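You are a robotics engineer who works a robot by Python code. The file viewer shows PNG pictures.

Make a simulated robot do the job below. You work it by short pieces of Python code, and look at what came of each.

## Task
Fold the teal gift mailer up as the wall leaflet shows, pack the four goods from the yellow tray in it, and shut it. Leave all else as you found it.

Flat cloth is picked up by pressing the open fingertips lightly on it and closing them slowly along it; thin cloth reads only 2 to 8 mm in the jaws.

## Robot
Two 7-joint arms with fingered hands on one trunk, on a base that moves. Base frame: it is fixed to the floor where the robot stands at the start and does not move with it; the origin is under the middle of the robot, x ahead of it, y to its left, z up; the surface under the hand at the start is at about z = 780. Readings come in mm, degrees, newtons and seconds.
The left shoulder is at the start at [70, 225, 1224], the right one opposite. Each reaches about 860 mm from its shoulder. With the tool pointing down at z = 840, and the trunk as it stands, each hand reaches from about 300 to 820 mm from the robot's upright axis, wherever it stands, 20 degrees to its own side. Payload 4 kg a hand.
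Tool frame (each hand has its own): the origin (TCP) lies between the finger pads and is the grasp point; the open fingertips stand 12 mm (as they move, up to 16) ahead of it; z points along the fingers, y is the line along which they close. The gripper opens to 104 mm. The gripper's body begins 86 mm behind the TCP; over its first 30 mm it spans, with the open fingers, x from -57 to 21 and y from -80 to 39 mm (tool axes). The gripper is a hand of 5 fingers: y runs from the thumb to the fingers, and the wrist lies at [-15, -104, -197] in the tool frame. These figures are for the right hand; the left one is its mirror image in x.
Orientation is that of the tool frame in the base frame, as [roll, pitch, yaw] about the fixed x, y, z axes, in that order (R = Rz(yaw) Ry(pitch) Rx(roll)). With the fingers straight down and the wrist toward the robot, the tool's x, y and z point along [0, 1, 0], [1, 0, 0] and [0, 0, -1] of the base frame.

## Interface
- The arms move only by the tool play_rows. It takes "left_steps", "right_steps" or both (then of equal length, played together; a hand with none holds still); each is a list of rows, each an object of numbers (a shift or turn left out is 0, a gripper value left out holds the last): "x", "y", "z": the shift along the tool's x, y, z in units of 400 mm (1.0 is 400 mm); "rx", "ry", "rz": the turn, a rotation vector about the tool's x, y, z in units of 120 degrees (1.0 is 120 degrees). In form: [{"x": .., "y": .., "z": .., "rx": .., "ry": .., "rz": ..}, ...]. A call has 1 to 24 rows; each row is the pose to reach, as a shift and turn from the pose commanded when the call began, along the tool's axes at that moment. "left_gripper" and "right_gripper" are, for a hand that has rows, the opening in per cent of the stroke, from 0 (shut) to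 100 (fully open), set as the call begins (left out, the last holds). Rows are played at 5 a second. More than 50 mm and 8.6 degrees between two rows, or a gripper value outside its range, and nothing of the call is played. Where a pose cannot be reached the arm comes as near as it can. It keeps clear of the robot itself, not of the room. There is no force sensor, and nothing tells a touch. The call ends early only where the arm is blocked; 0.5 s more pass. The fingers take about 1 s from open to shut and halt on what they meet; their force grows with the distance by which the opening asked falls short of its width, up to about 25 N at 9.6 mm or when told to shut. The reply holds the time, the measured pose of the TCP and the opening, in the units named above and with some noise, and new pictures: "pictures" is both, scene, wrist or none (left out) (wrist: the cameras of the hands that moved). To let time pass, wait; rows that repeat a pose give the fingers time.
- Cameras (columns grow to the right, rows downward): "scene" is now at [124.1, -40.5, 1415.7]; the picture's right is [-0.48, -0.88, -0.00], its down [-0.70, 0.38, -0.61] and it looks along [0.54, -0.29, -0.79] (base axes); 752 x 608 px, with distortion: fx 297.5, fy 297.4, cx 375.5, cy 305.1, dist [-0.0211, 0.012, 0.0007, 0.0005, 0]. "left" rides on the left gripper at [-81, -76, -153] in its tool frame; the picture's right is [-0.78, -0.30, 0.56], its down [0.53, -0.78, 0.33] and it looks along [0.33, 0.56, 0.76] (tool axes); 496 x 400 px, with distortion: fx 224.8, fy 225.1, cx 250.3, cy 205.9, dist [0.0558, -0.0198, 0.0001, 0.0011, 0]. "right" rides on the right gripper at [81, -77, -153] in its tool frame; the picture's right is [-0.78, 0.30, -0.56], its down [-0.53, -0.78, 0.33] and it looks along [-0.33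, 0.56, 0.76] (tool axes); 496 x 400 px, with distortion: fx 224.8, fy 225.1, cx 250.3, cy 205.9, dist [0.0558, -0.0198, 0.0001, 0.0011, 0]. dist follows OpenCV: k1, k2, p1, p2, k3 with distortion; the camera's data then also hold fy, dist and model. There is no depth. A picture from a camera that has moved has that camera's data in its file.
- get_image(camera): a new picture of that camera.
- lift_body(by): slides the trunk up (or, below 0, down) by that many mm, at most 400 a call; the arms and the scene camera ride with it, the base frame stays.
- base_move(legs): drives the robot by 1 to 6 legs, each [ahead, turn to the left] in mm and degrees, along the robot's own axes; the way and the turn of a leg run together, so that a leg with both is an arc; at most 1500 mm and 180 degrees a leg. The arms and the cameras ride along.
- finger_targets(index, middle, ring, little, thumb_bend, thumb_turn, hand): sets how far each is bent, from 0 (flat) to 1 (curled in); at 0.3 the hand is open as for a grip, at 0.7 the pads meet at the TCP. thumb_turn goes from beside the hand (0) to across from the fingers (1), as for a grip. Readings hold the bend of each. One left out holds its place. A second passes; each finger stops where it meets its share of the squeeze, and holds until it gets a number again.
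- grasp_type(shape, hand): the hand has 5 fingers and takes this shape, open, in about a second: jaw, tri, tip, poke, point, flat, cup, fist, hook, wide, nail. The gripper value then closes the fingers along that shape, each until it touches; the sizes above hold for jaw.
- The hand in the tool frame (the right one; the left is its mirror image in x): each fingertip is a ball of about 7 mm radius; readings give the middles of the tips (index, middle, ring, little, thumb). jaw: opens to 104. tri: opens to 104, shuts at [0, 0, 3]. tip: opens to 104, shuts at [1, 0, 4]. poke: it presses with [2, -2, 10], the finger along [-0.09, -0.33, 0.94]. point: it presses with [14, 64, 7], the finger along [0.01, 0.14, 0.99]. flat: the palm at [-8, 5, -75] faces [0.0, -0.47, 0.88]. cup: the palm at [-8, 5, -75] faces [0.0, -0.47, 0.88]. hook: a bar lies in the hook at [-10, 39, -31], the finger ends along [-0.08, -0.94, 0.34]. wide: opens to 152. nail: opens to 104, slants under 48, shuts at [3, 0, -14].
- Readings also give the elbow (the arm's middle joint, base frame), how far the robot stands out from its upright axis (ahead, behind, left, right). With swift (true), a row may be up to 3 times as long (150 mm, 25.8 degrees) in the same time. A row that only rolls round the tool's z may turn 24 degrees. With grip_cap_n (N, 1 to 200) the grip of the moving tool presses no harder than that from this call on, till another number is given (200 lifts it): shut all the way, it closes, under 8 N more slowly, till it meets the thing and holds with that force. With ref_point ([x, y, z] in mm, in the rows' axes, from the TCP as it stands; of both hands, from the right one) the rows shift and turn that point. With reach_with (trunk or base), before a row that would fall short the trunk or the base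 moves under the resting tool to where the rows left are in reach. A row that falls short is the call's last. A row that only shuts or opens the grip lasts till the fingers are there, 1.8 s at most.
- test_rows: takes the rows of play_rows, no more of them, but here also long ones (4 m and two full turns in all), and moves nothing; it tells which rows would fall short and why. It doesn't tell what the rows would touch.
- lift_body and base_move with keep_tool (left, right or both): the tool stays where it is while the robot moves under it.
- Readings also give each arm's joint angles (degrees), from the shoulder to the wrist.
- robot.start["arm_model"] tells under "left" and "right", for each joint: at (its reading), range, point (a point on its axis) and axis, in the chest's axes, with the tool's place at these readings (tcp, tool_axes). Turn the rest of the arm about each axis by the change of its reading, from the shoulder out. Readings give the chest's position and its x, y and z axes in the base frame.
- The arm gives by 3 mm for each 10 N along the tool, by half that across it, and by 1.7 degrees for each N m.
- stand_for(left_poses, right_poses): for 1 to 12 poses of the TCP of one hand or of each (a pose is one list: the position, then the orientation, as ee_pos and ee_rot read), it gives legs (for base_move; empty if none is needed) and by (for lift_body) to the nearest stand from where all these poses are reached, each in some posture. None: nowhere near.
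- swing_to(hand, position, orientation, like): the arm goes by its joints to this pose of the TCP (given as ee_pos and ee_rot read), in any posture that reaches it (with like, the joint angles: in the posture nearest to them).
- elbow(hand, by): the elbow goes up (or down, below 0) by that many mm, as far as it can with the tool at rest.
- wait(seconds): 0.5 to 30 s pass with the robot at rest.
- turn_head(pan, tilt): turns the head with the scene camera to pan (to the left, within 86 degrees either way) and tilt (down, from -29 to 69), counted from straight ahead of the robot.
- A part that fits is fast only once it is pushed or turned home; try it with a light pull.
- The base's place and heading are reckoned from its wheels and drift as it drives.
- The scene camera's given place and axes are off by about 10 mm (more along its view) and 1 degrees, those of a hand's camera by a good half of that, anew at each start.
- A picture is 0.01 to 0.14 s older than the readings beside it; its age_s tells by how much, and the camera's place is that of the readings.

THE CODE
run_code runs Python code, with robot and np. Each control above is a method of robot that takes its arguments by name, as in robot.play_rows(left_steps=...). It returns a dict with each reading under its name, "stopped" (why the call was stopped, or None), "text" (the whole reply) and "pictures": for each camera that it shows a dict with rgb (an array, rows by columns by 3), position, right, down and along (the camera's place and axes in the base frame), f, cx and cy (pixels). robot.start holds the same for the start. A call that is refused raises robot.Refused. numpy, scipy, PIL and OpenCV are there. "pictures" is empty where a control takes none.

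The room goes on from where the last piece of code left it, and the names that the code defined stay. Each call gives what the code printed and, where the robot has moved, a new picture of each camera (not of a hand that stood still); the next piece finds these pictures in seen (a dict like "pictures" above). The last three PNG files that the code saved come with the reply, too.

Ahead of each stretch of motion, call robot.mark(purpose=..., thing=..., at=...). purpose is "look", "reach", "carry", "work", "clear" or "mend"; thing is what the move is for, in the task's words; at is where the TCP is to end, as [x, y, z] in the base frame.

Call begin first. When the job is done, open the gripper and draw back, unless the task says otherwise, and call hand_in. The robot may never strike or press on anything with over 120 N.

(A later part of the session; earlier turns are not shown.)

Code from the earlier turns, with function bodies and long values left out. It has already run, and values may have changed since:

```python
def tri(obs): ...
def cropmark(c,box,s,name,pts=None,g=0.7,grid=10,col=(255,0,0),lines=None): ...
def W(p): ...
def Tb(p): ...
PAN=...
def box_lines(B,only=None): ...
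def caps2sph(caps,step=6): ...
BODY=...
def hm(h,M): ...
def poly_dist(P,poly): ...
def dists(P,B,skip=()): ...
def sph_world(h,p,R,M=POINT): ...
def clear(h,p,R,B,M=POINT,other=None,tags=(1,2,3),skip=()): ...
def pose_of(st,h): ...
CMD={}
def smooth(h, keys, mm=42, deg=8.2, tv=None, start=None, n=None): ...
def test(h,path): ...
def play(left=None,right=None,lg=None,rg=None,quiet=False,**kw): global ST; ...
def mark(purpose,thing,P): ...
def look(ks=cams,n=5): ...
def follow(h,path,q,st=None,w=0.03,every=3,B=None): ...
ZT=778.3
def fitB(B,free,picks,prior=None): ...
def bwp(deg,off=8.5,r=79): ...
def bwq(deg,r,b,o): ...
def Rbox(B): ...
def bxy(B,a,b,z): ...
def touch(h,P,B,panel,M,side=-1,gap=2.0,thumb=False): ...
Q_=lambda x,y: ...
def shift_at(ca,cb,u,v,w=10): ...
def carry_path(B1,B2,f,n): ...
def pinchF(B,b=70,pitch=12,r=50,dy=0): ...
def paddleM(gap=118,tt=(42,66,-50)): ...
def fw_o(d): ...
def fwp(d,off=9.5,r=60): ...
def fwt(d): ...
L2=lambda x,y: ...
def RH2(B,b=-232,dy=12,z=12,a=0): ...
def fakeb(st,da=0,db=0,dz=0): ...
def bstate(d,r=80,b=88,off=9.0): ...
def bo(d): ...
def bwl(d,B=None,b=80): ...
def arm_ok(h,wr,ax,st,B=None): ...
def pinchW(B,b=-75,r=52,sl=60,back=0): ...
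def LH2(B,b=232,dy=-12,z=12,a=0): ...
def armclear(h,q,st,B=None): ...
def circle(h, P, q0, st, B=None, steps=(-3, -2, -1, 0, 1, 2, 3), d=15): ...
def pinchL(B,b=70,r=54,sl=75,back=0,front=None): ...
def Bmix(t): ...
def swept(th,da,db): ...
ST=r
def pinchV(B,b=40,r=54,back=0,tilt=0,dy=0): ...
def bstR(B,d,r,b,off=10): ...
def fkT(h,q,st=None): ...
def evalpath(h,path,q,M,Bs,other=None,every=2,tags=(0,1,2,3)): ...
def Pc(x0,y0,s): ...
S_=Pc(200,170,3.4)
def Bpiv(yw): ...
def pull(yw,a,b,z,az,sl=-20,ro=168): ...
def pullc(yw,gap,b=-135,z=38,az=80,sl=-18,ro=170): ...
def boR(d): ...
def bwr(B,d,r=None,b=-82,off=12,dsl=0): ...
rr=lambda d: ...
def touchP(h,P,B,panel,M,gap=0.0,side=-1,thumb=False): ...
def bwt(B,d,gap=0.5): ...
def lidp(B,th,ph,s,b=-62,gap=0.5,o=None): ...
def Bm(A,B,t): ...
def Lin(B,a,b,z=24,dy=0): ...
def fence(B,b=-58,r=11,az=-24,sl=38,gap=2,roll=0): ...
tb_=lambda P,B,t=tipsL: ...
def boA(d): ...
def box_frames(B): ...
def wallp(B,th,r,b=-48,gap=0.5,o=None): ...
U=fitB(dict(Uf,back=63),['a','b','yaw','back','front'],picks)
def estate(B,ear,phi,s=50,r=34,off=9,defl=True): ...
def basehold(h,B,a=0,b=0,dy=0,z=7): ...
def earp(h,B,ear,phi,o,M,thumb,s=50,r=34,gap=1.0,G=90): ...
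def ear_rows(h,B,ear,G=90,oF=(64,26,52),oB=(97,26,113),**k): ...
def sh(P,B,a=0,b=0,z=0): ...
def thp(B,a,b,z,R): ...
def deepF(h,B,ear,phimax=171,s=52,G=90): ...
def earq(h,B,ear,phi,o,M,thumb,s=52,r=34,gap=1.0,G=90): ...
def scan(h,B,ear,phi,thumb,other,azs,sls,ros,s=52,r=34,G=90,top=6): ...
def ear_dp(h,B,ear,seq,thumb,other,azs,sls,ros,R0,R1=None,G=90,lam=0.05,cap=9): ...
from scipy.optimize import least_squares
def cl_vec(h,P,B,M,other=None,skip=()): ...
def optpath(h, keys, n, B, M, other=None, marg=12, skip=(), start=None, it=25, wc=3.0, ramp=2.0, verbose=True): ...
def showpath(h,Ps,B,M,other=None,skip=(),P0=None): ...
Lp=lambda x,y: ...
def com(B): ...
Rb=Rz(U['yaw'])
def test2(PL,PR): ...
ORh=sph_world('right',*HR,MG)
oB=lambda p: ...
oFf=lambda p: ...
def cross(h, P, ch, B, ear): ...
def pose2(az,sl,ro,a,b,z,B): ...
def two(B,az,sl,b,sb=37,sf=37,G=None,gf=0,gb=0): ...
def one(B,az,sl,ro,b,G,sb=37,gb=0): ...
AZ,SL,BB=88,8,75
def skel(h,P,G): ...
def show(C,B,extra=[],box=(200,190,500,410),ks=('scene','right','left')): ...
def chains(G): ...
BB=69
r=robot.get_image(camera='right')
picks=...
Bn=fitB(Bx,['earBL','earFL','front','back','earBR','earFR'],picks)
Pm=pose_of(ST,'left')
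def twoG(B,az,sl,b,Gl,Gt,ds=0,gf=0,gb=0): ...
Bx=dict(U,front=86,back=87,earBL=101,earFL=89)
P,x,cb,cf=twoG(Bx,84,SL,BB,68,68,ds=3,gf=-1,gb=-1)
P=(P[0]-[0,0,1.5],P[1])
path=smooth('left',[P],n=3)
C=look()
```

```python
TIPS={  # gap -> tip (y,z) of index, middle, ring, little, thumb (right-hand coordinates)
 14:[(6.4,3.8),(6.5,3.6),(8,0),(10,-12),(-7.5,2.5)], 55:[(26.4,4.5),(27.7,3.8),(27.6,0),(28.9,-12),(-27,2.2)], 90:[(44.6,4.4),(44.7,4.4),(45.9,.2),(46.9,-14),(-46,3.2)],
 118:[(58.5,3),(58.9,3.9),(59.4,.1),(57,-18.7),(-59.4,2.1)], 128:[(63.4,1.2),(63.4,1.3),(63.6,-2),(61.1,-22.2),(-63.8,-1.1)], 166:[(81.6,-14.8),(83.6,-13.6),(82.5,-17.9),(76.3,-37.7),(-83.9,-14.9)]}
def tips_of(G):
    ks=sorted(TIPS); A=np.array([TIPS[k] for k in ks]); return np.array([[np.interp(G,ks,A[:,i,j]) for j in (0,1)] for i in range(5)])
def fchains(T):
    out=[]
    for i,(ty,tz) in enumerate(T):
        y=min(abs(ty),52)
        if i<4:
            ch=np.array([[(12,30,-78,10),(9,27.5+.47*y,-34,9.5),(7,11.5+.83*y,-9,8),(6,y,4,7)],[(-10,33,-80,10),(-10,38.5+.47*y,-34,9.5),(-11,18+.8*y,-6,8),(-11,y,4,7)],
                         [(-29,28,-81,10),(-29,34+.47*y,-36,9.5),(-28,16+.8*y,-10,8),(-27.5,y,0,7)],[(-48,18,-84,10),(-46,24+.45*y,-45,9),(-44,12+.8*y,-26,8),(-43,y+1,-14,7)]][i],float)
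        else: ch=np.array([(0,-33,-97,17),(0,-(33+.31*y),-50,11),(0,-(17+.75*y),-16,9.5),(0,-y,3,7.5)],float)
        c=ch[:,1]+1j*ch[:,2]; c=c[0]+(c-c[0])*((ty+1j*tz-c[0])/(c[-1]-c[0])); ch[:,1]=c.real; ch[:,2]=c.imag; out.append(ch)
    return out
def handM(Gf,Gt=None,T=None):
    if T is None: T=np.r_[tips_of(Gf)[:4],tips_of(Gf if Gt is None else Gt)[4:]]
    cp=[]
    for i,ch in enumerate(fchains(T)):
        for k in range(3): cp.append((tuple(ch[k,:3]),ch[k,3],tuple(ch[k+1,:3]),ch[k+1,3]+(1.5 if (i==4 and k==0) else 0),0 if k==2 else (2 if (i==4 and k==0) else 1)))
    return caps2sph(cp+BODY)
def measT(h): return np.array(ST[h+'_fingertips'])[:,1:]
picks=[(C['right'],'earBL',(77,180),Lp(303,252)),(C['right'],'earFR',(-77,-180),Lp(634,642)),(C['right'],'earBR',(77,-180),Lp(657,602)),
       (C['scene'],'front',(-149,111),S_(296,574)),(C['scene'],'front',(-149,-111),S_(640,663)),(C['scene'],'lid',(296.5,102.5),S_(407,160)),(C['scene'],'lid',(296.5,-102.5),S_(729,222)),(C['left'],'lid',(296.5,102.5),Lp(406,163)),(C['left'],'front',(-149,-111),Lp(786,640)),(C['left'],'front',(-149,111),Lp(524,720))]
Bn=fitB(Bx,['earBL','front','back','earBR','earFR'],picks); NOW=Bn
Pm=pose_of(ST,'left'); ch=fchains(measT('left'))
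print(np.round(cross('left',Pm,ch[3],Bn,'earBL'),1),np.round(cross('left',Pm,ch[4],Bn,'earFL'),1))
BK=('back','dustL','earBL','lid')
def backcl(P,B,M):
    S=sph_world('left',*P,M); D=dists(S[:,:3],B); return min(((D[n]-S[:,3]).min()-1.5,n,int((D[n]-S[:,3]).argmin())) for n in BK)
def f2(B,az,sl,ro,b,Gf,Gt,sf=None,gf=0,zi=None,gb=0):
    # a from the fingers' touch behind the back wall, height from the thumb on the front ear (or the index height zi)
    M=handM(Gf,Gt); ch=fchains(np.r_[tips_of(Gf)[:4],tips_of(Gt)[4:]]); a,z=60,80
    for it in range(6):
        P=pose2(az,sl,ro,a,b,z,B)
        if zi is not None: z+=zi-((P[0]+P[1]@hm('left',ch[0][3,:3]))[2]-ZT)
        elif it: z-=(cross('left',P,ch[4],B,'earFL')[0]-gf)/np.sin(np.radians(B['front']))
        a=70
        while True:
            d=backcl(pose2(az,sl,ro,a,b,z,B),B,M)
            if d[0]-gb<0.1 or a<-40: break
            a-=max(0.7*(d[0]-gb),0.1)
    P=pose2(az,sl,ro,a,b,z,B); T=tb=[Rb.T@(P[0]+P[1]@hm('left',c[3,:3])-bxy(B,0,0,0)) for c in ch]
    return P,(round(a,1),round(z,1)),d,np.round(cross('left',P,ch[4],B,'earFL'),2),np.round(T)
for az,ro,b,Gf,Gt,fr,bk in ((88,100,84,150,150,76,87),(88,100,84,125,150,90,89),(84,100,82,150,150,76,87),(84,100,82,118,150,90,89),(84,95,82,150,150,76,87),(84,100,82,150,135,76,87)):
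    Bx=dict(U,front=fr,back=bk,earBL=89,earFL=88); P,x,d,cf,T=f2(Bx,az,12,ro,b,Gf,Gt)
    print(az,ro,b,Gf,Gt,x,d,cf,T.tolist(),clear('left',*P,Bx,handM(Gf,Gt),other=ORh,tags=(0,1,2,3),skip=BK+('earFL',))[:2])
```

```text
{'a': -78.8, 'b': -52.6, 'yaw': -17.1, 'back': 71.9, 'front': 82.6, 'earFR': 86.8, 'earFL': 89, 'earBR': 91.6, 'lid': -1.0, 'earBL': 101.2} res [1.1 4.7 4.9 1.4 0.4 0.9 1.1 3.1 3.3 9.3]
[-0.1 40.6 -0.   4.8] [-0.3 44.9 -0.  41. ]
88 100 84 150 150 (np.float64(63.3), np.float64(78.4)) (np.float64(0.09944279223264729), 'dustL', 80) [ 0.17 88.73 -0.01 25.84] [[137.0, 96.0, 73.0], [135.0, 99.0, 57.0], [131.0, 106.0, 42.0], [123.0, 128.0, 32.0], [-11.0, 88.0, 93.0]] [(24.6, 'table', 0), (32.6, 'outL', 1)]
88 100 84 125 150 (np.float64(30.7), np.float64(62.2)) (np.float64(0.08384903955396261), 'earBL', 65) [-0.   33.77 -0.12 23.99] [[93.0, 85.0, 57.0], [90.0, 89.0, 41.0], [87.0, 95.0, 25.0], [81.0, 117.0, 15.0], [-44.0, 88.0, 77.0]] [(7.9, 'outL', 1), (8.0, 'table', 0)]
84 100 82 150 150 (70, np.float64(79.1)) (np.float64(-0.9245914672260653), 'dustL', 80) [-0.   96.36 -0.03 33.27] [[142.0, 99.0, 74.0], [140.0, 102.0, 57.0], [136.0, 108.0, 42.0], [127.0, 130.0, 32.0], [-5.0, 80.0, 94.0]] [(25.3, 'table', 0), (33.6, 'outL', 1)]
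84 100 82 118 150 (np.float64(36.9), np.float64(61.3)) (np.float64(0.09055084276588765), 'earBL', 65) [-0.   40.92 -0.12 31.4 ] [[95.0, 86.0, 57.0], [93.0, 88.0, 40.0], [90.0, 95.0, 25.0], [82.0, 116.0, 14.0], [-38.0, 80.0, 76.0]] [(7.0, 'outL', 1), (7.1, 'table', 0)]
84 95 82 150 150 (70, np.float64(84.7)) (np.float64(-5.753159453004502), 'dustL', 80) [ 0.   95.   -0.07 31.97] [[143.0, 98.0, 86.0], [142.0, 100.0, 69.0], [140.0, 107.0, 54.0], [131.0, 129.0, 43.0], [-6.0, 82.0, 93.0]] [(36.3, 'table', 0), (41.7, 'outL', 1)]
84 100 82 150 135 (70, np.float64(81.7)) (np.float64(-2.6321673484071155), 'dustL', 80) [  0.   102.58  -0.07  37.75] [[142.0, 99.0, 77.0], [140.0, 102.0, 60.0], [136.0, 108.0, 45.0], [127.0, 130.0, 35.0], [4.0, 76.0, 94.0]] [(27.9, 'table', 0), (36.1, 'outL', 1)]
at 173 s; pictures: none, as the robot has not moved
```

```python
def f2(B,az,sl,ro,b,Gf,Gt,gf=0,zi=None,gb=0):
    M=handM(Gf,Gt); ch=fchains(np.r_[tips_of(Gf)[:4],tips_of(Gt)[4:]]); a,z=20,70; R,t=box_frames(B)['back']
    for it in range(7):
        P=pose2(az,sl,ro,a,b,z,B); ip=P[0]+P[1]@hm('left',ch[0][3,:3])
        if zi is not None: z+=zi-(ip[2]-ZT)
        elif it: z-=(cross('left',P,ch[4],B,'earFL')[0]-gf)/np.sin(np.radians(B['front']))
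        P=pose2(az,sl,ro,a,b,z,B); ip=P[0]+P[1]@hm('left',ch[0][3,:3])
        a+=(((ip-t)@R)[2]+24)/np.sin(np.radians(B['back']))
        for _ in range(60):
            d=backcl(pose2(az,sl,ro,a,b,z,B),B,M)
            if abs(d[0]-gb)<0.1: break
            a-=0.7*(d[0]-gb)
    P=pose2(az,sl,ro,a,b,z,B); T=[Rb.T@(P[0]+P[1]@hm('left',c[3,:3])-bxy(B,0,0,0)) for c in ch]
    return P,np.round([a,z],1),d[1:],np.round(cross('left',P,ch[4],B,'earFL'),2),np.round(T).astype(int)
for az,sl,ro,b in ((86,10,99,88),(82,10,99,86)):
  for Gf,Gt,fr,bk in ((166,166,76,86),(150,150,76,86),(166,150,76,86),(150,150,90,72),(128,150,90,89),(118,166,90,89),(118,150,90,89)):
    Bx=dict(U,front=fr,back=bk,earBL=89,earFL=88); P,x,d,cf,T=f2(Bx,az,sl,ro,b,Gf,Gt)
    print(az,ro,b,'G',Gf,Gt,'walls',fr,bk,x,d,cf,T[[0,2,3,4]].tolist(),clear('left',*P,Bx,handM(Gf,Gt),other=ORh,tags=(0,1,2,3),skip=BK+('earFL',))[:1])
```

```text
86 99 88 G 166 166 walls 76 86 [ 9.  66.4] ('back', 14) [ 0.   21.67 -0.12 16.59] [[89, 109, 62], [84, 118, 30], [74, 139, 19], [-75, 95, 82]] [(10.8, 'outL', 0)]
86 99 88 G 150 150 walls 76 86 [18.4 71.5] ('back', 48) [-0.   39.97  0.01 22.12] [[92, 102, 67], [86, 111, 35], [78, 132, 24], [-56, 90, 85]] [(15.9, 'outL', 0)]
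86 99 88 G 166 150 walls 76 86 [ 9.3 69.7] ('earBL', 14) [-0.   30.55  0.01 21.8 ] [[90, 109, 66], [85, 118, 33], [75, 139, 23], [-66, 90, 83]] [(14.1, 'outL', 0)]
86 99 88 G 150 150 walls 90 72 [33.8 64.5] ('earBL', 12) [ 0.   34.77 -0.1  21.97] [[107, 102, 60], [102, 111, 28], [93, 132, 17], [-41, 90, 78]] [(10.4, 'table', 0)]
86 99 88 G 128 150 walls 90 89 [26.5 64.9] ('back', 51) [-0.   27.36 -0.1  21.71] [[90, 92, 61], [84, 100, 29], [78, 123, 18], [-48, 90, 78]] [(9.2, 'outL', 1)]
86 99 88 G 118 166 walls 90 89 [31.7 63.4] ('earBL', 65) [-0.   24.23 -0.15 16.7 ] [[90, 90, 60], [86, 98, 28], [79, 119, 16], [-52, 95, 79]] [(8.0, 'outL', 1)]
86 99 88 G 118 150 walls 90 89 [31.8 64.7] ('earBL', 65) [ 0.   32.66 -0.1  21.9 ] [[91, 90, 61], [86, 98, 29], [79, 119, 17], [-43, 90, 78]] [(9.1, 'outL', 1)]
82 99 86 G 166 166 walls 76 86 [ 9.4 66.5] ('earBL', 15) [ 0.   23.6   0.04 24.43] [[88, 113, 62], [82, 121, 30], [71, 142, 19], [-74, 87, 82]] [(10.9, 'outL', 0)]
82 99 86 G 150 150 walls 76 86 [19.7 71.6] ('earBL', 48) [-0.   42.3  -0.01 29.39] [[92, 105, 67], [86, 113, 35], [76, 134, 24], [-55, 82, 85]] [(15.9, 'outL', 0)]
82 99 86 G 166 150 walls 76 86 [ 9.5 69.6] ('back', 15) [-0.   31.8  -0.01 29.02] [[88, 113, 65], [83, 121, 33], [71, 142, 23], [-65, 82, 83]] [(14.0, 'outL', 0)]
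82 99 86 G 150 150 walls 90 72 [34.  64.2] ('back', 14) [ 0.   35.83 -0.09 29.2 ] [[106, 105, 60], [100, 113, 28], [90, 134, 17], [-41, 82, 77]] [(9.8, 'outL', 1)]
82 99 86 G 128 150 walls 90 89 [27.6 64.5] ('back', 51) [ 0.   29.35 -0.09 28.97] [[91, 94, 60], [84, 102, 28], [76, 124, 17], [-47, 82, 78]] [(8.6, 'outL', 0)]
82 99 86 G 118 166 walls 90 89 [31.3 63.1] ('back', 51) [ 0.   25.29 -0.07 24.51] [[90, 92, 59], [84, 100, 27], [77, 120, 16], [-52, 87, 79]] [(7.3, 'outL', 1)]
82 99 86 G 118 150 walls 90 89 [31.3 64.3] ('back', 51) [ 0.   33.15 -0.09 29.1 ] [[90, 92, 61], [84, 100, 28], [77, 120, 17], [-43, 82, 78]] [(8.4, 'outL', 1)]
at 173 s; pictures: none, as the robot has not moved
```

```python
G2=153; M2=handM(G2); AZ,SL,BB=86,10,85
V=dict(U,front=76,back=64,earBL=89,earFL=88,earFR=87,earBR=89)
PULL=[]
for bk,ro,zi,gb in ((64,103,57,7),(70,103,61,0),(78,103,66,0),(84,102,68,0)):
    Bx=dict(V,back=bk); P,x,d,cf,T=f2(Bx,AZ,SL,ro,BB,G2,G2,zi=zi,gb=gb); PULL.append((Bx,P))
    print(bk,x,d,cf,T[[0,2,3,4]].tolist(),clear('left',*P,Bx,M2,other=ORh,tags=(0,1,2,3),skip=('back','earBL'))[:3])
for fr,bk,ro in ((76,86,100),(82,80,99.5),(87,74,99),(90,71,99)):
    Bx=dict(V,front=fr,back=bk); P,x,d,cf,T=f2(Bx,AZ,SL,ro,BB,G2,G2)
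    print(fr,bk,x,d,cf,T[[0,2,3,4]].tolist(),clear('left',*P,Bx,M2,other=ORh,tags=(0,1,2,3),skip=('back','earBL','earFL'))[:3])
H0=PULL[0][1]; P1=(CMD['left'][0]+[0,3,20],CMD['left'][1])
mid=optpath('left',[(P1[0]+Rb@np.array([15,45,5.]),P1[1]),(H0[0]+Rb@np.array([-12,40,6.]),H0[1]),(H0[0]+Rb@np.array([0,20,0.]),H0[1]),H0],9,V,M2,ORh,marg=11,start=P1,ramp=1.0,wc=4)
follow('left',[P1]+mid,np.array(ST['left_joint angles']),w=0)
```

```text
64 [89.6 66.3] ('dustL', 2) [-13.74 111.28   0.05  27.44] [[163, 101, 57], [156, 110, 25], [146, 131, 15], [14, 87, 85]] [(7.9, 'table', 0), (8.4, 'dustL', 1), (22.7, 'outL', 2)]
70 [37.  70.3] ('back', 11) [ 0.31 60.37  0.05 25.69] [[111, 101, 61], [103, 110, 29], [93, 131, 19], [-38, 87, 89]] [(2.5, 'dustL', 1), (4.4, 'earFL', 1), (5.5, 'lid', 0)]
78 [31.3 75.3] ('dustL', 9) [ 6.31 56.02  0.05 25.54] [[105, 101, 66], [98, 110, 34], [88, 131, 24], [-44, 87, 94]] [(1.6, 'dustL', 1), (7.5, 'earFL', 1), (7.9, 'lid', 0)]
84 [25.1 76. ] ('dustL', 7) [ 7.09 49.41  0.04 25.11] [[99, 101, 68], [92, 109, 36], [83, 131, 26], [-51, 87, 94]] [(1.6, 'dustL', 1), (6.4, 'earFL', 1), (9.1, 'lid', 0)]
76 86 [17.6 69.7] ('earBL', 11) [ 0.   39.21  0.02 24.34] [[92, 101, 64], [86, 109, 32], [77, 131, 21], [-59, 87, 85]] [(4.4, 'dustL', 1), (7.2, 'lid', 0), (13.0, 'outL', 0)]
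82 80 [24.9 67.7] ('back', 11) [ 0.   37.28 -0.03 24.18] [[99, 101, 63], [94, 109, 31], [85, 131, 20], [-51, 87, 82]] [(4.4, 'dustL', 1), (7.1, 'lid', 0), (12.5, 'outL', 1)]
87 74 [32.2 65.8] ('earBL', 11) [ 0.   37.14 -0.07 24.08] [[107, 100, 62], [101, 109, 29], [93, 131, 19], [-44, 88, 79]] [(3.6, 'dustL', 1), (6.5, 'lid', 0), (11.6, 'table', 0)]
90 71 [35.5 64. ] ('back', 11) [ 0.   36.19 -0.09 24.05] [[110, 100, 60], [105, 109, 28], [96, 131, 17], [-41, 88, 78]] [(3.9, 'dustL', 1), (6.6, 'lid', 0), (9.9, 'table', 0)]
   0 [-57.  32. 898.] d 16 5.2 [(10.6, 'earFL', 1), (16.7, 'front', 0)]
   1 [-46.  46. 894.] d 18 5.1 [(10.9, 'earFL', 0), (20.8, 'front', 0)]
   2 [-35.  58. 885.] d 19 5.0 [(10.9, 'earFL', 0), (23.6, 'dustL', 0)]
   3 [-22.  66. 873.] d 19 4.9 [(15.4, 'earFL', 0), (17.3, 'dustL', 0)]
   4 [ -8.  70. 862.] d 18 4.8 [(10.7, 'dustL', 0), (17.4, 'tray', 2)]
   5 [  7.  65. 853.] d 19 4.5 [(10.5, 'dustL', 0), (18.5, 'earFL', 0)]
   6 [ 20.  49. 849.] d 20 4.0 [(10.6, 'earFL', 0), (18.7, 'dustL', 1)]
   7 [ 27.  26. 847.] d 24 3.6 [(13.2, 'table', 0), (16.1, 'earFL', 0)]
   8 [ 32.   2. 845.] d 25 3.2 [(7.9, 'table', 0), (8.4, 'dustL', 1)]
   0 [  8.  16.   1.  75. 118. -74. -36.] err 0.0 elbow [-415.  207.  912.] (34, 'table')
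   3 [ 11.  22.  -1.  72. 115. -70. -21.] err 0.0 elbow [-399.  240.  927.] (28, 'tray')
   6 [ 19.  24.  -7.  61. 109. -68. -11.] err 0.0 elbow [-357.  244.  944.] (21, 'tray')
   9 [ 24.  21. -15.  61. 101. -61.   4.] err 0.0 elbow [-331.  224.  948.] (61, 'table')
at 173 s; pictures: none, as the robot has not moved
```

```python
def hookpose(B,az,sl,ro,b,z,M,gb=0,tipi=None):
    R,t=box_frames(B)['back']; a=20; P=pose2(az,sl,ro,a,b,z,B); ip=P[0]+P[1]@hm('left',np.array([6,75,-9.]))
    a+=(((ip-t)@R)[2]+26+gb)/np.sin(np.radians(B['back']))
    for _ in range(40):
        S=sph_world('left',*pose2(az,sl,ro,a,b,z,B),M); d=(poly_dist((S[:,:3]-t)@R,PAN['back'][3])-S[:,3]-1.5).min()
        if abs(d-gb)<0.15: break
        a-=0.9*(d-gb)
    P=pose2(az,sl,ro,a,b,z,B); S=sph_world('left',*P,M); D={n:round(float((v-S[:,3]).min()),1) for n,v in dists(S[:,:3],B).items()}
    return P,a,D
for bk,gb in ((64,5),(75,0),(84,0)):
    Bx=dict(V,back=bk); res=[]
    for sl in (2,6,10):
        for ro in (97,101,105,109):
            for z in range(58,80,3):
                P,a,D=hookpose(Bx,86,sl,ro,85,z,M2,gb); sc=min(D['dustL']-1.5,D['earFL']-1.5,min(D['table'],D['outL']-1.5)-1,D['tray']-5)
                res.append((round(sc,1),sl,ro,z,round(a),D['dustL'],D['earFL'],D['table'],D['outL'],D['tray']))
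    print(bk); [print('   ',r) for r in sorted(res)[::-1][:4]]
```

```text
64
    (4.8, 10, 109, 70, 49, 6.5, 15.2, 5.8, 10.5, 73.5)
    (4.6, 6, 109, 73, 50, 6.1, 16.1, 5.9, 9.2, 63.9)
    (4.1, 2, 109, 76, 51, 5.6, 17.1, 5.8, 8.0, 55.0)
    (3.4, 10, 105, 67, 50, 4.9, 7.4, 6.6, 11.4, 65.2)
75
    (5.7, 10, 109, 73, 30, 8.8, 12.5, 8.8, 8.2, 72.1)
    (5.2, 6, 109, 76, 31, 7.8, 13.4, 8.9, 7.7, 62.2)
    (5.2, 2, 109, 79, 32, 6.8, 14.4, 8.8, 7.7, 53.0)
    (4.7, 10, 109, 76, 31, 6.2, 15.6, 11.8, 11.2, 74.6)
84
    (7.2, 10, 109, 76, 26, 8.7, 14.8, 11.8, 10.2, 73.7)
    (7.1, 6, 109, 79, 25, 8.6, 15.6, 11.9, 10.4, 63.5)
    (5.4, 10, 105, 73, 22, 6.9, 7.3, 12.6, 11.1, 64.2)
    (4.9, 6, 109, 76, 25, 11.0, 12.6, 8.9, 7.4, 61.1)
at 173 s; pictures: none, as the robot has not moved
```

```python
SL=9
H0,a_,D=hookpose(dict(V,back=64),86,SL,107,85,69.5,M2,6); print(a_,D)
mid=optpath('left',[(P1[0]+Rb@np.array([15,45,5.]),P1[1]),(H0[0]+Rb@np.array([-12,40,6.]),H0[1]),(H0[0]+Rb@np.array([0,20,0.]),H0[1]),H0],9,V,M2,ORh,marg=12,start=P1,ramp=1.0,wc=5)
path=[(CMD['left'][0]+[0,1,12],CMD['left'][1]),P1]+mid
print(test('left',path))
```

```text
51.28685552356714 {'table': 6.4, 'wall': 170.8, 'bwall': 400.7, 'tray': 67.4, 'handle': 229.3, 'rackF': 448.9, 'rackB': 435.9, 'rack0': 421.1, 'base': 28.5, 'front': 63.2, 'back': 7.6, 'lid': 12.1, 'tuck': 141.3, 'earFL': 12.1, 'earBL': 7.6, 'dustL': 5.5, 'outL': 11.2, 'rimL': 22.9, 'inL': 26.4, 'earFR': 192.6, 'earBR': 198.2, 'dustR': 197.8, 'outR': 211.5, 'rimR': 282.2, 'inR': 288.9}
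   0 [-52.  35. 903.] d 23 2.5 [(11.5, 'earFL', 0), (21.6, 'front', 0)]
   1 [-39.  48. 902.] d 19 3.5 [(12.8, 'earFL', 0), (29.0, 'front', 0)]
   2 [-29.  56. 896.] d 14 5.3 [(15.5, 'earFL', 0), (23.4, 'dustL', 1)]
   3 [-23.  60. 887.] d 11 6.8 [(14.8, 'dustL', 0), (17.8, 'earFL', 0)]
   4 [-20.  63. 877.] d 11 7.5 [(13.0, 'dustL', 0), (18.7, 'earFL', 0)]
   5 [-17.  63. 866.] d 12 7.2 [(11.9, 'dustL', 0), (17.4, 'earFL', 0)]
   6 [-11.  57. 855.] d 14 6.0 [(11.4, 'dustL', 0), (11.8, 'earFL', 0)]
   7 [ -4.  38. 851.] d 21 3.9 [(10.7, 'earFL', 0), (11.1, 'dustL', 0)]
   8 [ -5.  14. 848.] d 25 1.5 [(5.5, 'dustL', 1), (6.4, 'table', 0)]
every row is in reach
at 173 s; pictures: scene
```

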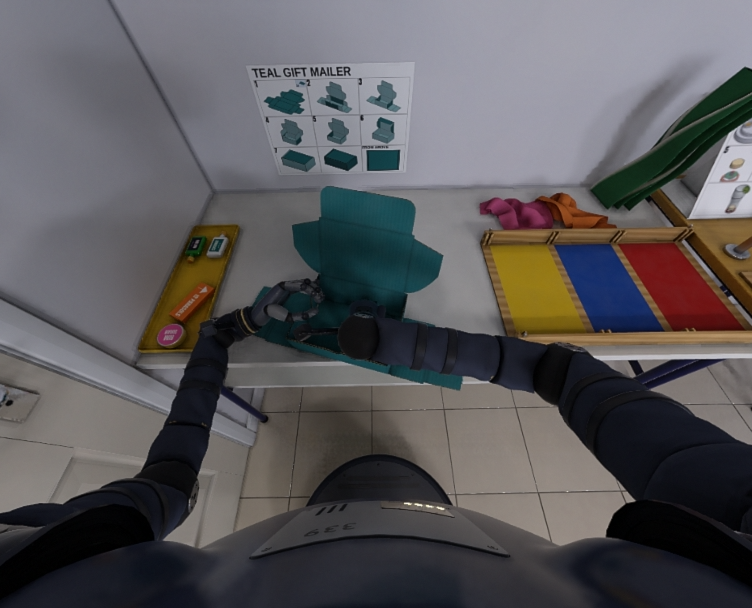

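```python
for g in (60,100,128):
    print(g,[clear('left',*P,V,handM(g),other=ORh,tags=(0,1,2,3))[0][:2] for P in path[1:8]])
mark('mend','back wall of the mailer (new hold after the finger gave way)',H0)
play(left=path[:8],lg=91.5)
print(ST['left_fingertips'])
C=look()
def skelM(h,P,T): return [hm(h,c[:,:3])@P[1].T+P[0] for c in fchains(T)]
show(C,V,skelM('left',pose_of(ST,'left'),measT('left')),box=(200,170,500,410))
```

```text
60 [(5.8, 'earBL'), (10.9, 'earBL'), (14.7, 'earBL'), (13.4, 'earBL'), (11.6, 'earBL'), (9.3, 'earBL'), (8.7, 'earBL')]
100 [(8.6, 'earFL'), (15.6, 'earFL'), (16.9, 'earFL'), (17.9, 'earFL'), (15.0, 'earBL'), (11.9, 'earBL'), (11.0, 'earFL')]
128 [(6.3, 'earFL'), (13.1, 'earFL'), (13.7, 'earFL'), (12.5, 'earFL'), (12.8, 'earFL'), (12.5, 'earFL'), (10.9, 'earFL')]
stopped: None t 175.3 chest z 1223.4
  left tcp [-16.8  62.  865.2] off [-0.2 -1.4 -0.3] 0.3 deg w 140.0 idx [ 59.8  55.  865.4] thumb [-91.1  86.6 874.1] elbow [-381.  260.  941.] 
     q [14.1, 26.0, -6.4, 70.9, 108.0, -66.4, -2.7] bend [0.19, 0.2, 0.18, 0.08, 0.0, 1.0]
[[-6.1, 76.1, -9.6], [10.9, 75.2, -7.8], [27.3, 77.3, -11.3], [44.5, 72.1, -31.3], [0.0, -78.2, -9.3]]
at 175 s; pictures: scene, left, s.png, r.png, l.png
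```

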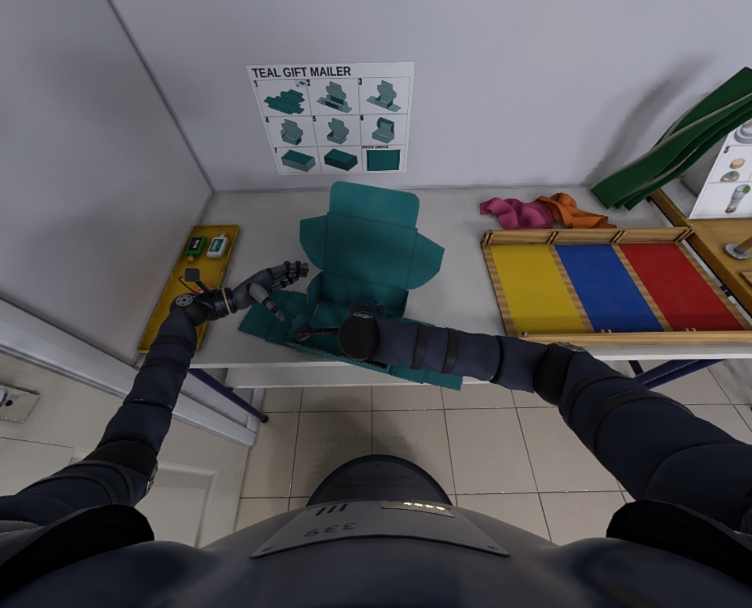

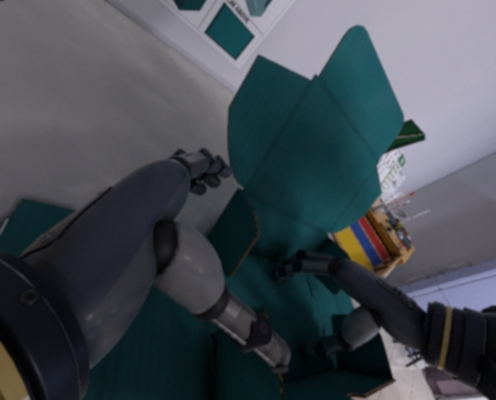

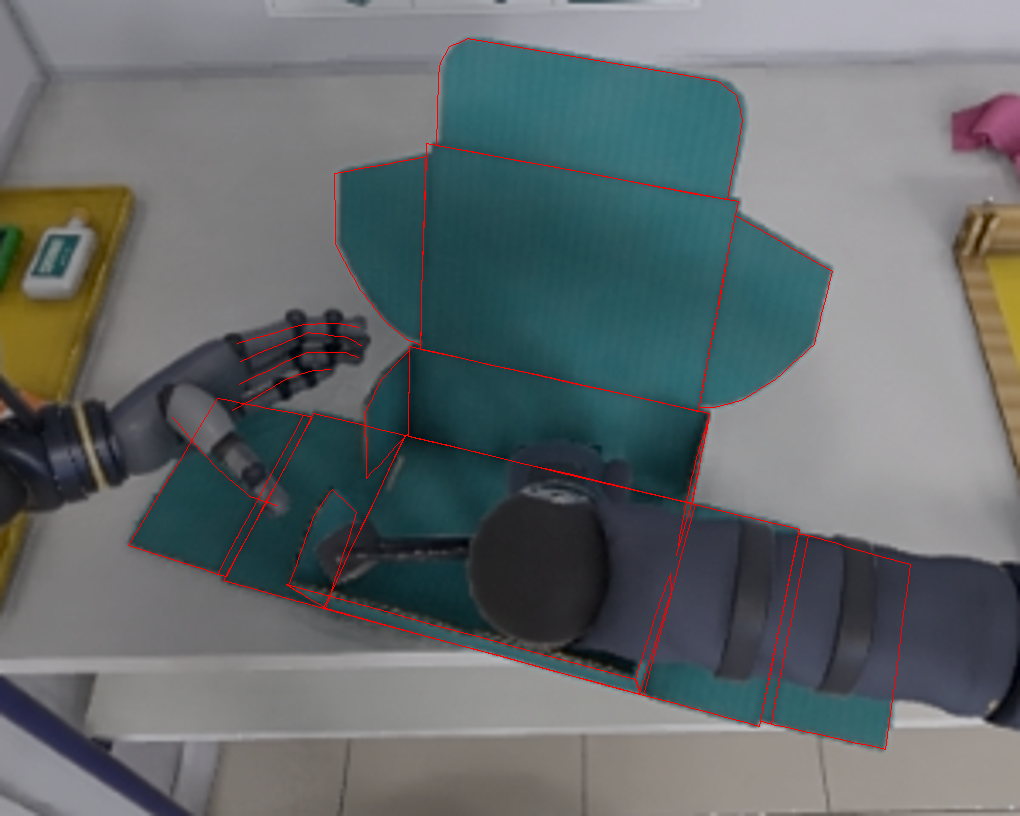

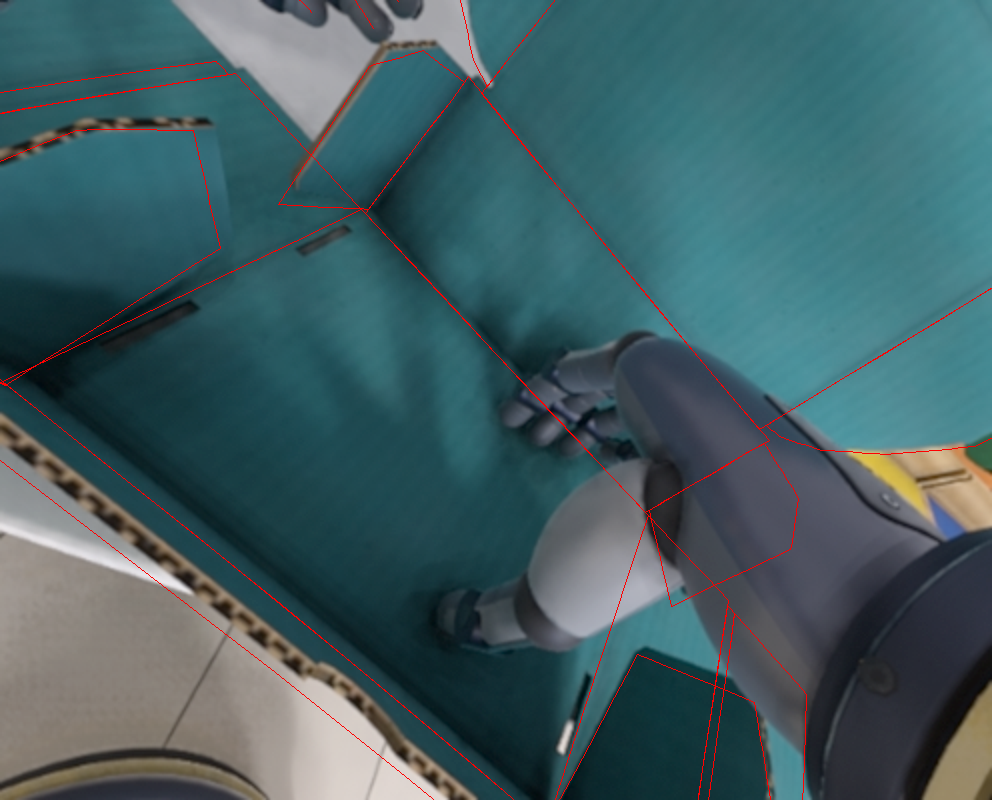

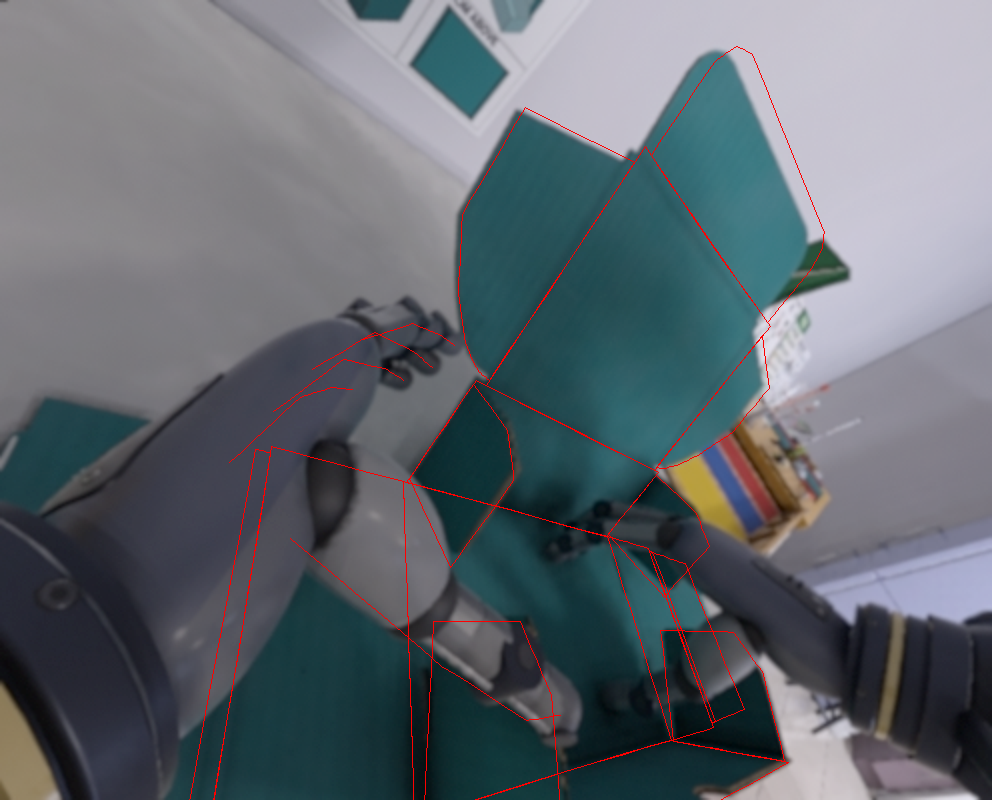

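```python
Pm=pose_of(ST,'left')
def tool(h,P,X): return hm(h,(Tb(X)-P[0])@P[1])
for n,us,ul in (('MC',(222,445),(432,598)),('IP',(256,476),(517,672)),('tip',(279,502),(556,718)),('iDIP',(334,320),(410,316)),('itip',(358,325),(448,340))):
    X=tri([(C['scene'],S_(*us)),(C['left'],Lp(*ul))]); X=X[0] if isinstance(X,tuple) else X
    print(n,tool('left',Pm,X).round(1))
print([c.round().tolist() for c in fchains(measT('left'))][::4])
cropmark(C['scene'],(230,250,330,340),10,'s.png',grid=0)
```

```text
MC [  1.5 -45.6 -58.4]
IP [  2.7 -64.4 -29.1]
tip [ -0.5 -77.1  -9.9]
iDIP [ -0.7  85.2 -31.4]
itip [  4.4  79.8 -11.4]
[[[12.0, 30.0, -78.0, 10.0], [9.0, 64.0, -44.0, 10.0], [7.0, 74.0, -22.0, 8.0], [6.0, 76.0, -10.0, 7.0]], [[0.0, -33.0, -97.0, 17.0], [0.0, -61.0, -58.0, 11.0], [0.0, -77.0, -28.0, 10.0], [0.0, -78.0, -9.0, 8.0]]]
at 175 s; pictures: s.png
```

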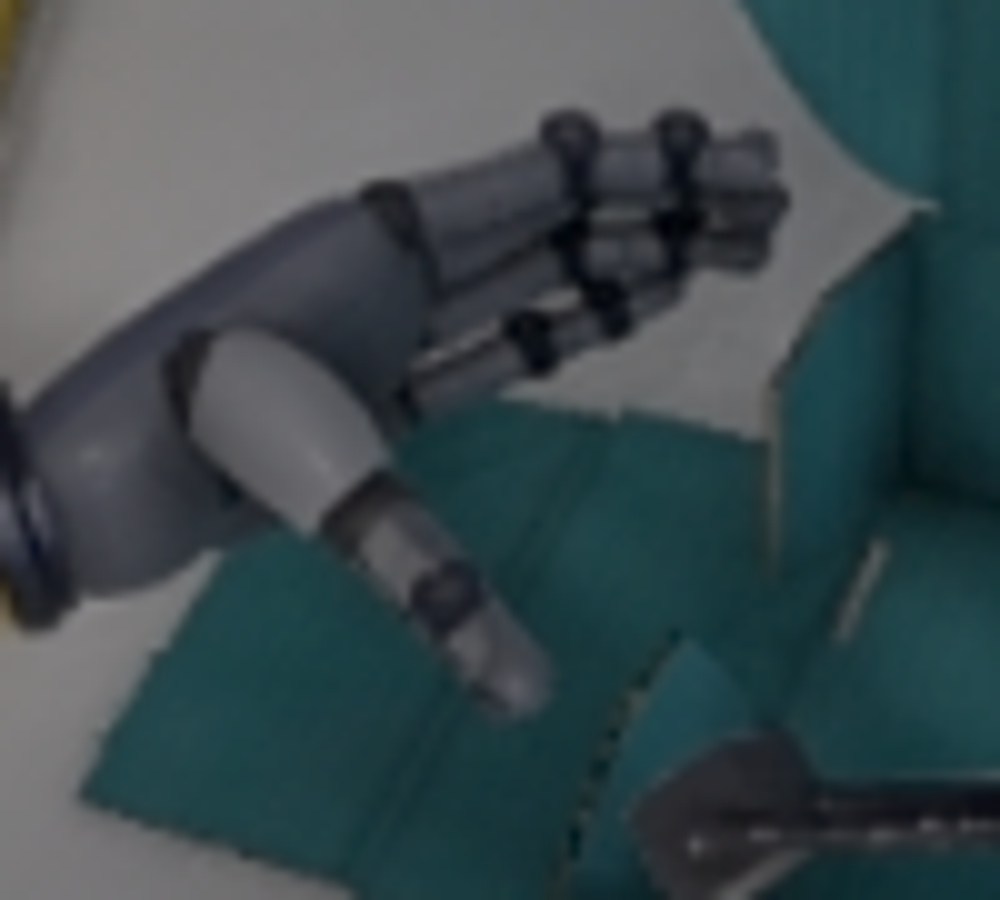

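```python
_fch=fchains
def fchains(T):
    out=_fch(T); ty,tz=T[4]; y=abs(ty)
    base=np.array([-15-103j]); mc=np.interp(y,[10,45,64,78,84],[-33,-43,-46,-46,-50])+1j*np.interp(y,[10,45,64,78,84],[-52,-56,-58,-58,-61])
    tip=ty+1j*tz; d=tip-mc; L=abs(d); l1,l2=34.5,24.5; x=min((L*L+l1*l1-l2*l2)/(2*L),l1); hh=np.sqrt(max(l1*l1-x*x,0))*(y<75); ip=mc+d/L*(x+1j*hh)
    out[4]=np.array([[0,-17,-101,17],[0,mc.real,mc.imag,11],[0,ip.real,ip.imag,9],[0,ty,tz,7.5]]); return out
print(fchains(tips_of(90))[4].round(),fchains(tips_of(153))[4].round())
V.update(back=62.5,front=75.3,earFL=90,earBL=90)
for az,sl,ro,b,G in ((86,9,100,85,153),(92,9,100,87,153),(92,9,100,83,166),(88,9,100,81,166),(96,9,100,86,160)):
  for Gf,fr,bk in ((G,75.3,87),(G,90,72),(124,90,89)):
    Bx=dict(V,front=fr,back=bk); P,x,d,cf,T=f2(Bx,az,sl,ro,b,Gf,G)
    print(az,ro,b,'G',Gf,G,'walls',fr,bk,x,d,cf,T[[0,2,3,4]].tolist(),clear('left',*P,Bx,handM(Gf,G),other=ORh,tags=(0,1,2,3),skip=('back','earBL','earFL'))[:2])
```

```text
[[   0.  -17. -101.   17.]
 [   0.  -43.  -56.   11.]
 [   0.  -45.  -22.    9.]
 [   0.  -46.    3.    8.]] [[   0.  -17. -101.   17.]
 [   0.  -46.  -58.   11.]
 [   0.  -64.  -30.    9.]
 [   0.  -77.  -10.    8.]]
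86 100 85 G 153 153 walls 75.3 87 [17.9 74.2] ('dustL', 9) [-0.01 50.24  0.1  22.85] [[92, 101, 69], [87, 108, 36], [77, 130, 25], [-58, 88, 89]] [(1.6, 'dustL', 1), (6.3, 'lid', 0)]
86 100 85 G 153 153 walls 90 72 [33.6 64.3] ('earBL', 11) [ 0.   44.3  -0.04 22.85] [[108, 101, 59], [102, 108, 26], [93, 130, 15], [-43, 88, 79]] [(5.7, 'dustL', 1), (7.4, 'lid', 0)]
86 100 85 G 124 153 walls 90 89 [32.3 64.4] ('earBL', 65) [ 0.   42.9  -0.04 22.85] [[94, 88, 59], [88, 96, 27], [81, 117, 16], [-44, 88, 79]] [(7.5, 'outL', 1), (8.4, 'dustL', 1)]
92 100 87 G 153 153 walls 75.3 87 [27.5 75.3] ('dustL', 5) [-0.01 56.99  0.13 12.9 ] [[103, 95, 70], [98, 103, 37], [91, 125, 26], [-48, 98, 90]] [(1.4, 'dustL', 1), (14.6, 'lid', 1)]
92 100 87 G 153 153 walls 90 72 [33.9 64.2] ('earBL', 10) [ 0.   41.74 -0.05 12.9 ] [[110, 95, 59], [105, 103, 26], [98, 125, 15], [-42, 98, 79]] [(4.1, 'dustL', 1), (6.7, 'lid', 1)]
92 100 87 G 124 153 walls 90 89 [31.4 64.3] ('earBL', 65) [-0.   39.22 -0.05 12.9 ] [[93, 84, 59], [88, 92, 27], [83, 114, 16], [-44, 98, 79]] [(8.0, 'dustL', 1), (8.0, 'outL', 1)]
92 100 83 G 166 166 walls 75.3 87 [11.7 69.2] ('earBL', 10) [-0.   34.78  0.17 12.19] [[94, 96, 63], [89, 104, 31], [81, 127, 20], [-70, 98, 86]] [(3.8, 'dustL', 1), (7.4, 'lid', 1)]
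92 100 83 G 166 166 walls 90 72 [29.2 63. ] ('earBL', 10) [ 0.   30.97 -0.03 12.19] [[111, 96, 57], [106, 104, 25], [98, 127, 14], [-53, 98, 80]] [(5.0, 'dustL', 1), (7.0, 'table', 0)]
92 100 83 G 124 166 walls 90 89 [32.  62.9] ('back', 65) [ 0.   33.83 -0.03 12.19] [[93, 80, 58], [88, 88, 26], [84, 110, 14], [-50, 98, 80]] [(6.7, 'outL', 1), (7.1, 'table', 1)]
88 100 81 G 166 166 walls 75.3 87 [12.3 70.2] ('earBL', 11) [ 0.   38.56  0.14 19.95] [[93, 100, 64], [88, 108, 32], [78, 129, 21], [-71, 91, 87]] [(3.8, 'dustL', 1), (8.1, 'lid', 1)]
88 100 81 G 166 166 walls 90 72 [29.2 63.2] ('earBL', 11) [ 0.   34.02 -0.03 19.95] [[110, 100, 57], [105, 108, 25], [95, 129, 14], [-54, 91, 80]] [(5.9, 'dustL', 1), (7.2, 'table', 0)]
88 100 81 G 124 166 walls 90 89 [34. 63.] ('earBL', 65) [ 0.   38.8  -0.03 19.95] [[96, 82, 58], [90, 90, 26], [84, 112, 14], [-49, 91, 80]] [(6.5, 'outL', 1), (7.2, 'table', 1)]
96 100 86 G 160 160 walls 75.3 87 [14.1 70.2] ('earBL', 10) [ 0.01 36.84  0.18  5.88] [[94, 91, 64], [90, 100, 32], [84, 122, 21], [-64, 105, 86]] [(1.8, 'dustL', 1), (6.1, 'lid', 1)]
96 100 86 G 160 160 walls 90 72 [31.7 63.5] ('back', 10) [ 0.   33.29 -0.04  5.88] [[111, 91, 58], [107, 100, 25], [101, 122, 14], [-46, 105, 79]] [(3.5, 'dustL', 1), (6.4, 'lid', 1)]
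96 100 86 G 124 160 walls 90 89 [30.3 63.5] ('back', 65) [-0.   31.85 -0.04  5.88] [[91, 78, 59], [87, 87, 26], [84, 109, 15], [-48, 105, 79]] [(7.2, 'dustL', 1), (7.7, 'outL', 1)]
at 175 s; pictures: none, as the robot has not moved
```

```python
G2=166; M2=handM(G2); AZ,SL,BB=88,9,82
PULL=[]
for bk,ro,z,gb in ((62.5,107,68,5),(70,107,71,0),(78,106,74,0),(84,104,74,0)):
    Bx=dict(V,back=bk); P,a_,D=hookpose(Bx,AZ,SL,ro,BB,z,M2,gb); PULL.append((Bx,P)); print(bk,round(a_,1),{k:D[k] for k in ('table','outL','dustL','earFL','lid')})
Bx=dict(V,back=87); P,x,d,cf,T=f2(Bx,AZ,SL,100.5,BB,G2,G2,gf=1); PULL.append((Bx,P)); print(x,d,cf)
H0=PULL[0][1]
mid=optpath('left',[(H0[0]+Rb@np.array([-4,24,2.]),H0[1]),H0],4,V,M2,ORh,marg=10,ramp=1.0,wc=5)
path=mid+[P for _,P in PULL[1:]]
print(test('left',path))
```

```text
62.5 46.0 {'table': 4.2, 'outL': 9.4, 'dustL': 5.7, 'earFL': 9.8, 'lid': 12.1}
70 30.3 {'table': 7.2, 'outL': 8.4, 'dustL': 7.1, 'earFL': 8.4, 'lid': 8.9}
78 21.7 {'table': 11.3, 'outL': 10.7, 'dustL': 6.0, 'earFL': 8.2, 'lid': 8.5}
84 14.8 {'table': 13.5, 'outL': 12.0, 'dustL': 5.1, 'earFL': 6.6, 'lid': 8.2}
[11.4 70.3] ('earBL', 11) [ 1.   37.44  0.15 19.06]
   0 [-13.  58. 858.] d 10 3.9 [(9.8, 'dustL', 0), (18.1, 'earFL', 0)]
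   1 [ -9.  46. 853.] d 13 3.6 [(9.8, 'dustL', 0), (10.7, 'earFL', 0)]
   2 [ -9.  30. 850.] d 16 2.5 [(9.2, 'table', 0), (9.3, 'dustL', 1)]
   3 [-11.  12. 846.] d 18 1.4 [(4.2, 'table', 0), (5.7, 'dustL', 1)]
every row is in reach
at 175 s; pictures: scene
```

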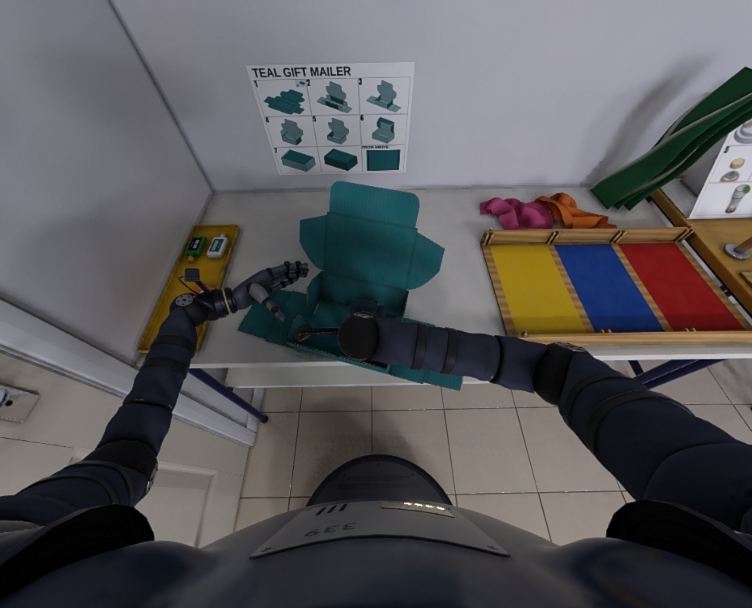

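```python
Pa=hookpose(dict(V,back=63),AZ,SL,107,BB-1,69,M2,0)[0]
path=mid+[Pa]+[P for _,P in PULL[1:]]
mark('work','back wall of the mailer (pull it upright)',path[-1])
play(left=path,lg=100)
print(ST['left_fingertips'])
C=look(); Bx=PULL[-1][0]
show(C,Bx,skelM('left',pose_of(ST,'left'),measT('left')),box=(200,170,500,410))
```

```text
stopped: None t 177.5 chest z 1223.8
  left tcp [-42.6  23.1 849.7] off [1.2 0.7 1.1] 0.3 deg w 151.9 idx [ 41.4  17.  843.5] thumb [-118.6   55.8  871.3] elbow [-398.  255.  935.] 
     q [10.7, 25.9, -11.2, 77.1, 104.9, -62.0, 3.6] bend [0.13, 0.16, 0.13, 0.0, 0.0, 1.0]
[[-6.7, 82.9, -14.6], [10.7, 82.6, -13.1], [26.2, 82.9, -17.1], [45.4, 78.5, -38.1], [-4.1, -84.0, -15.2]]
at 177 s; pictures: scene, left, s.png, r.png, l.png
```

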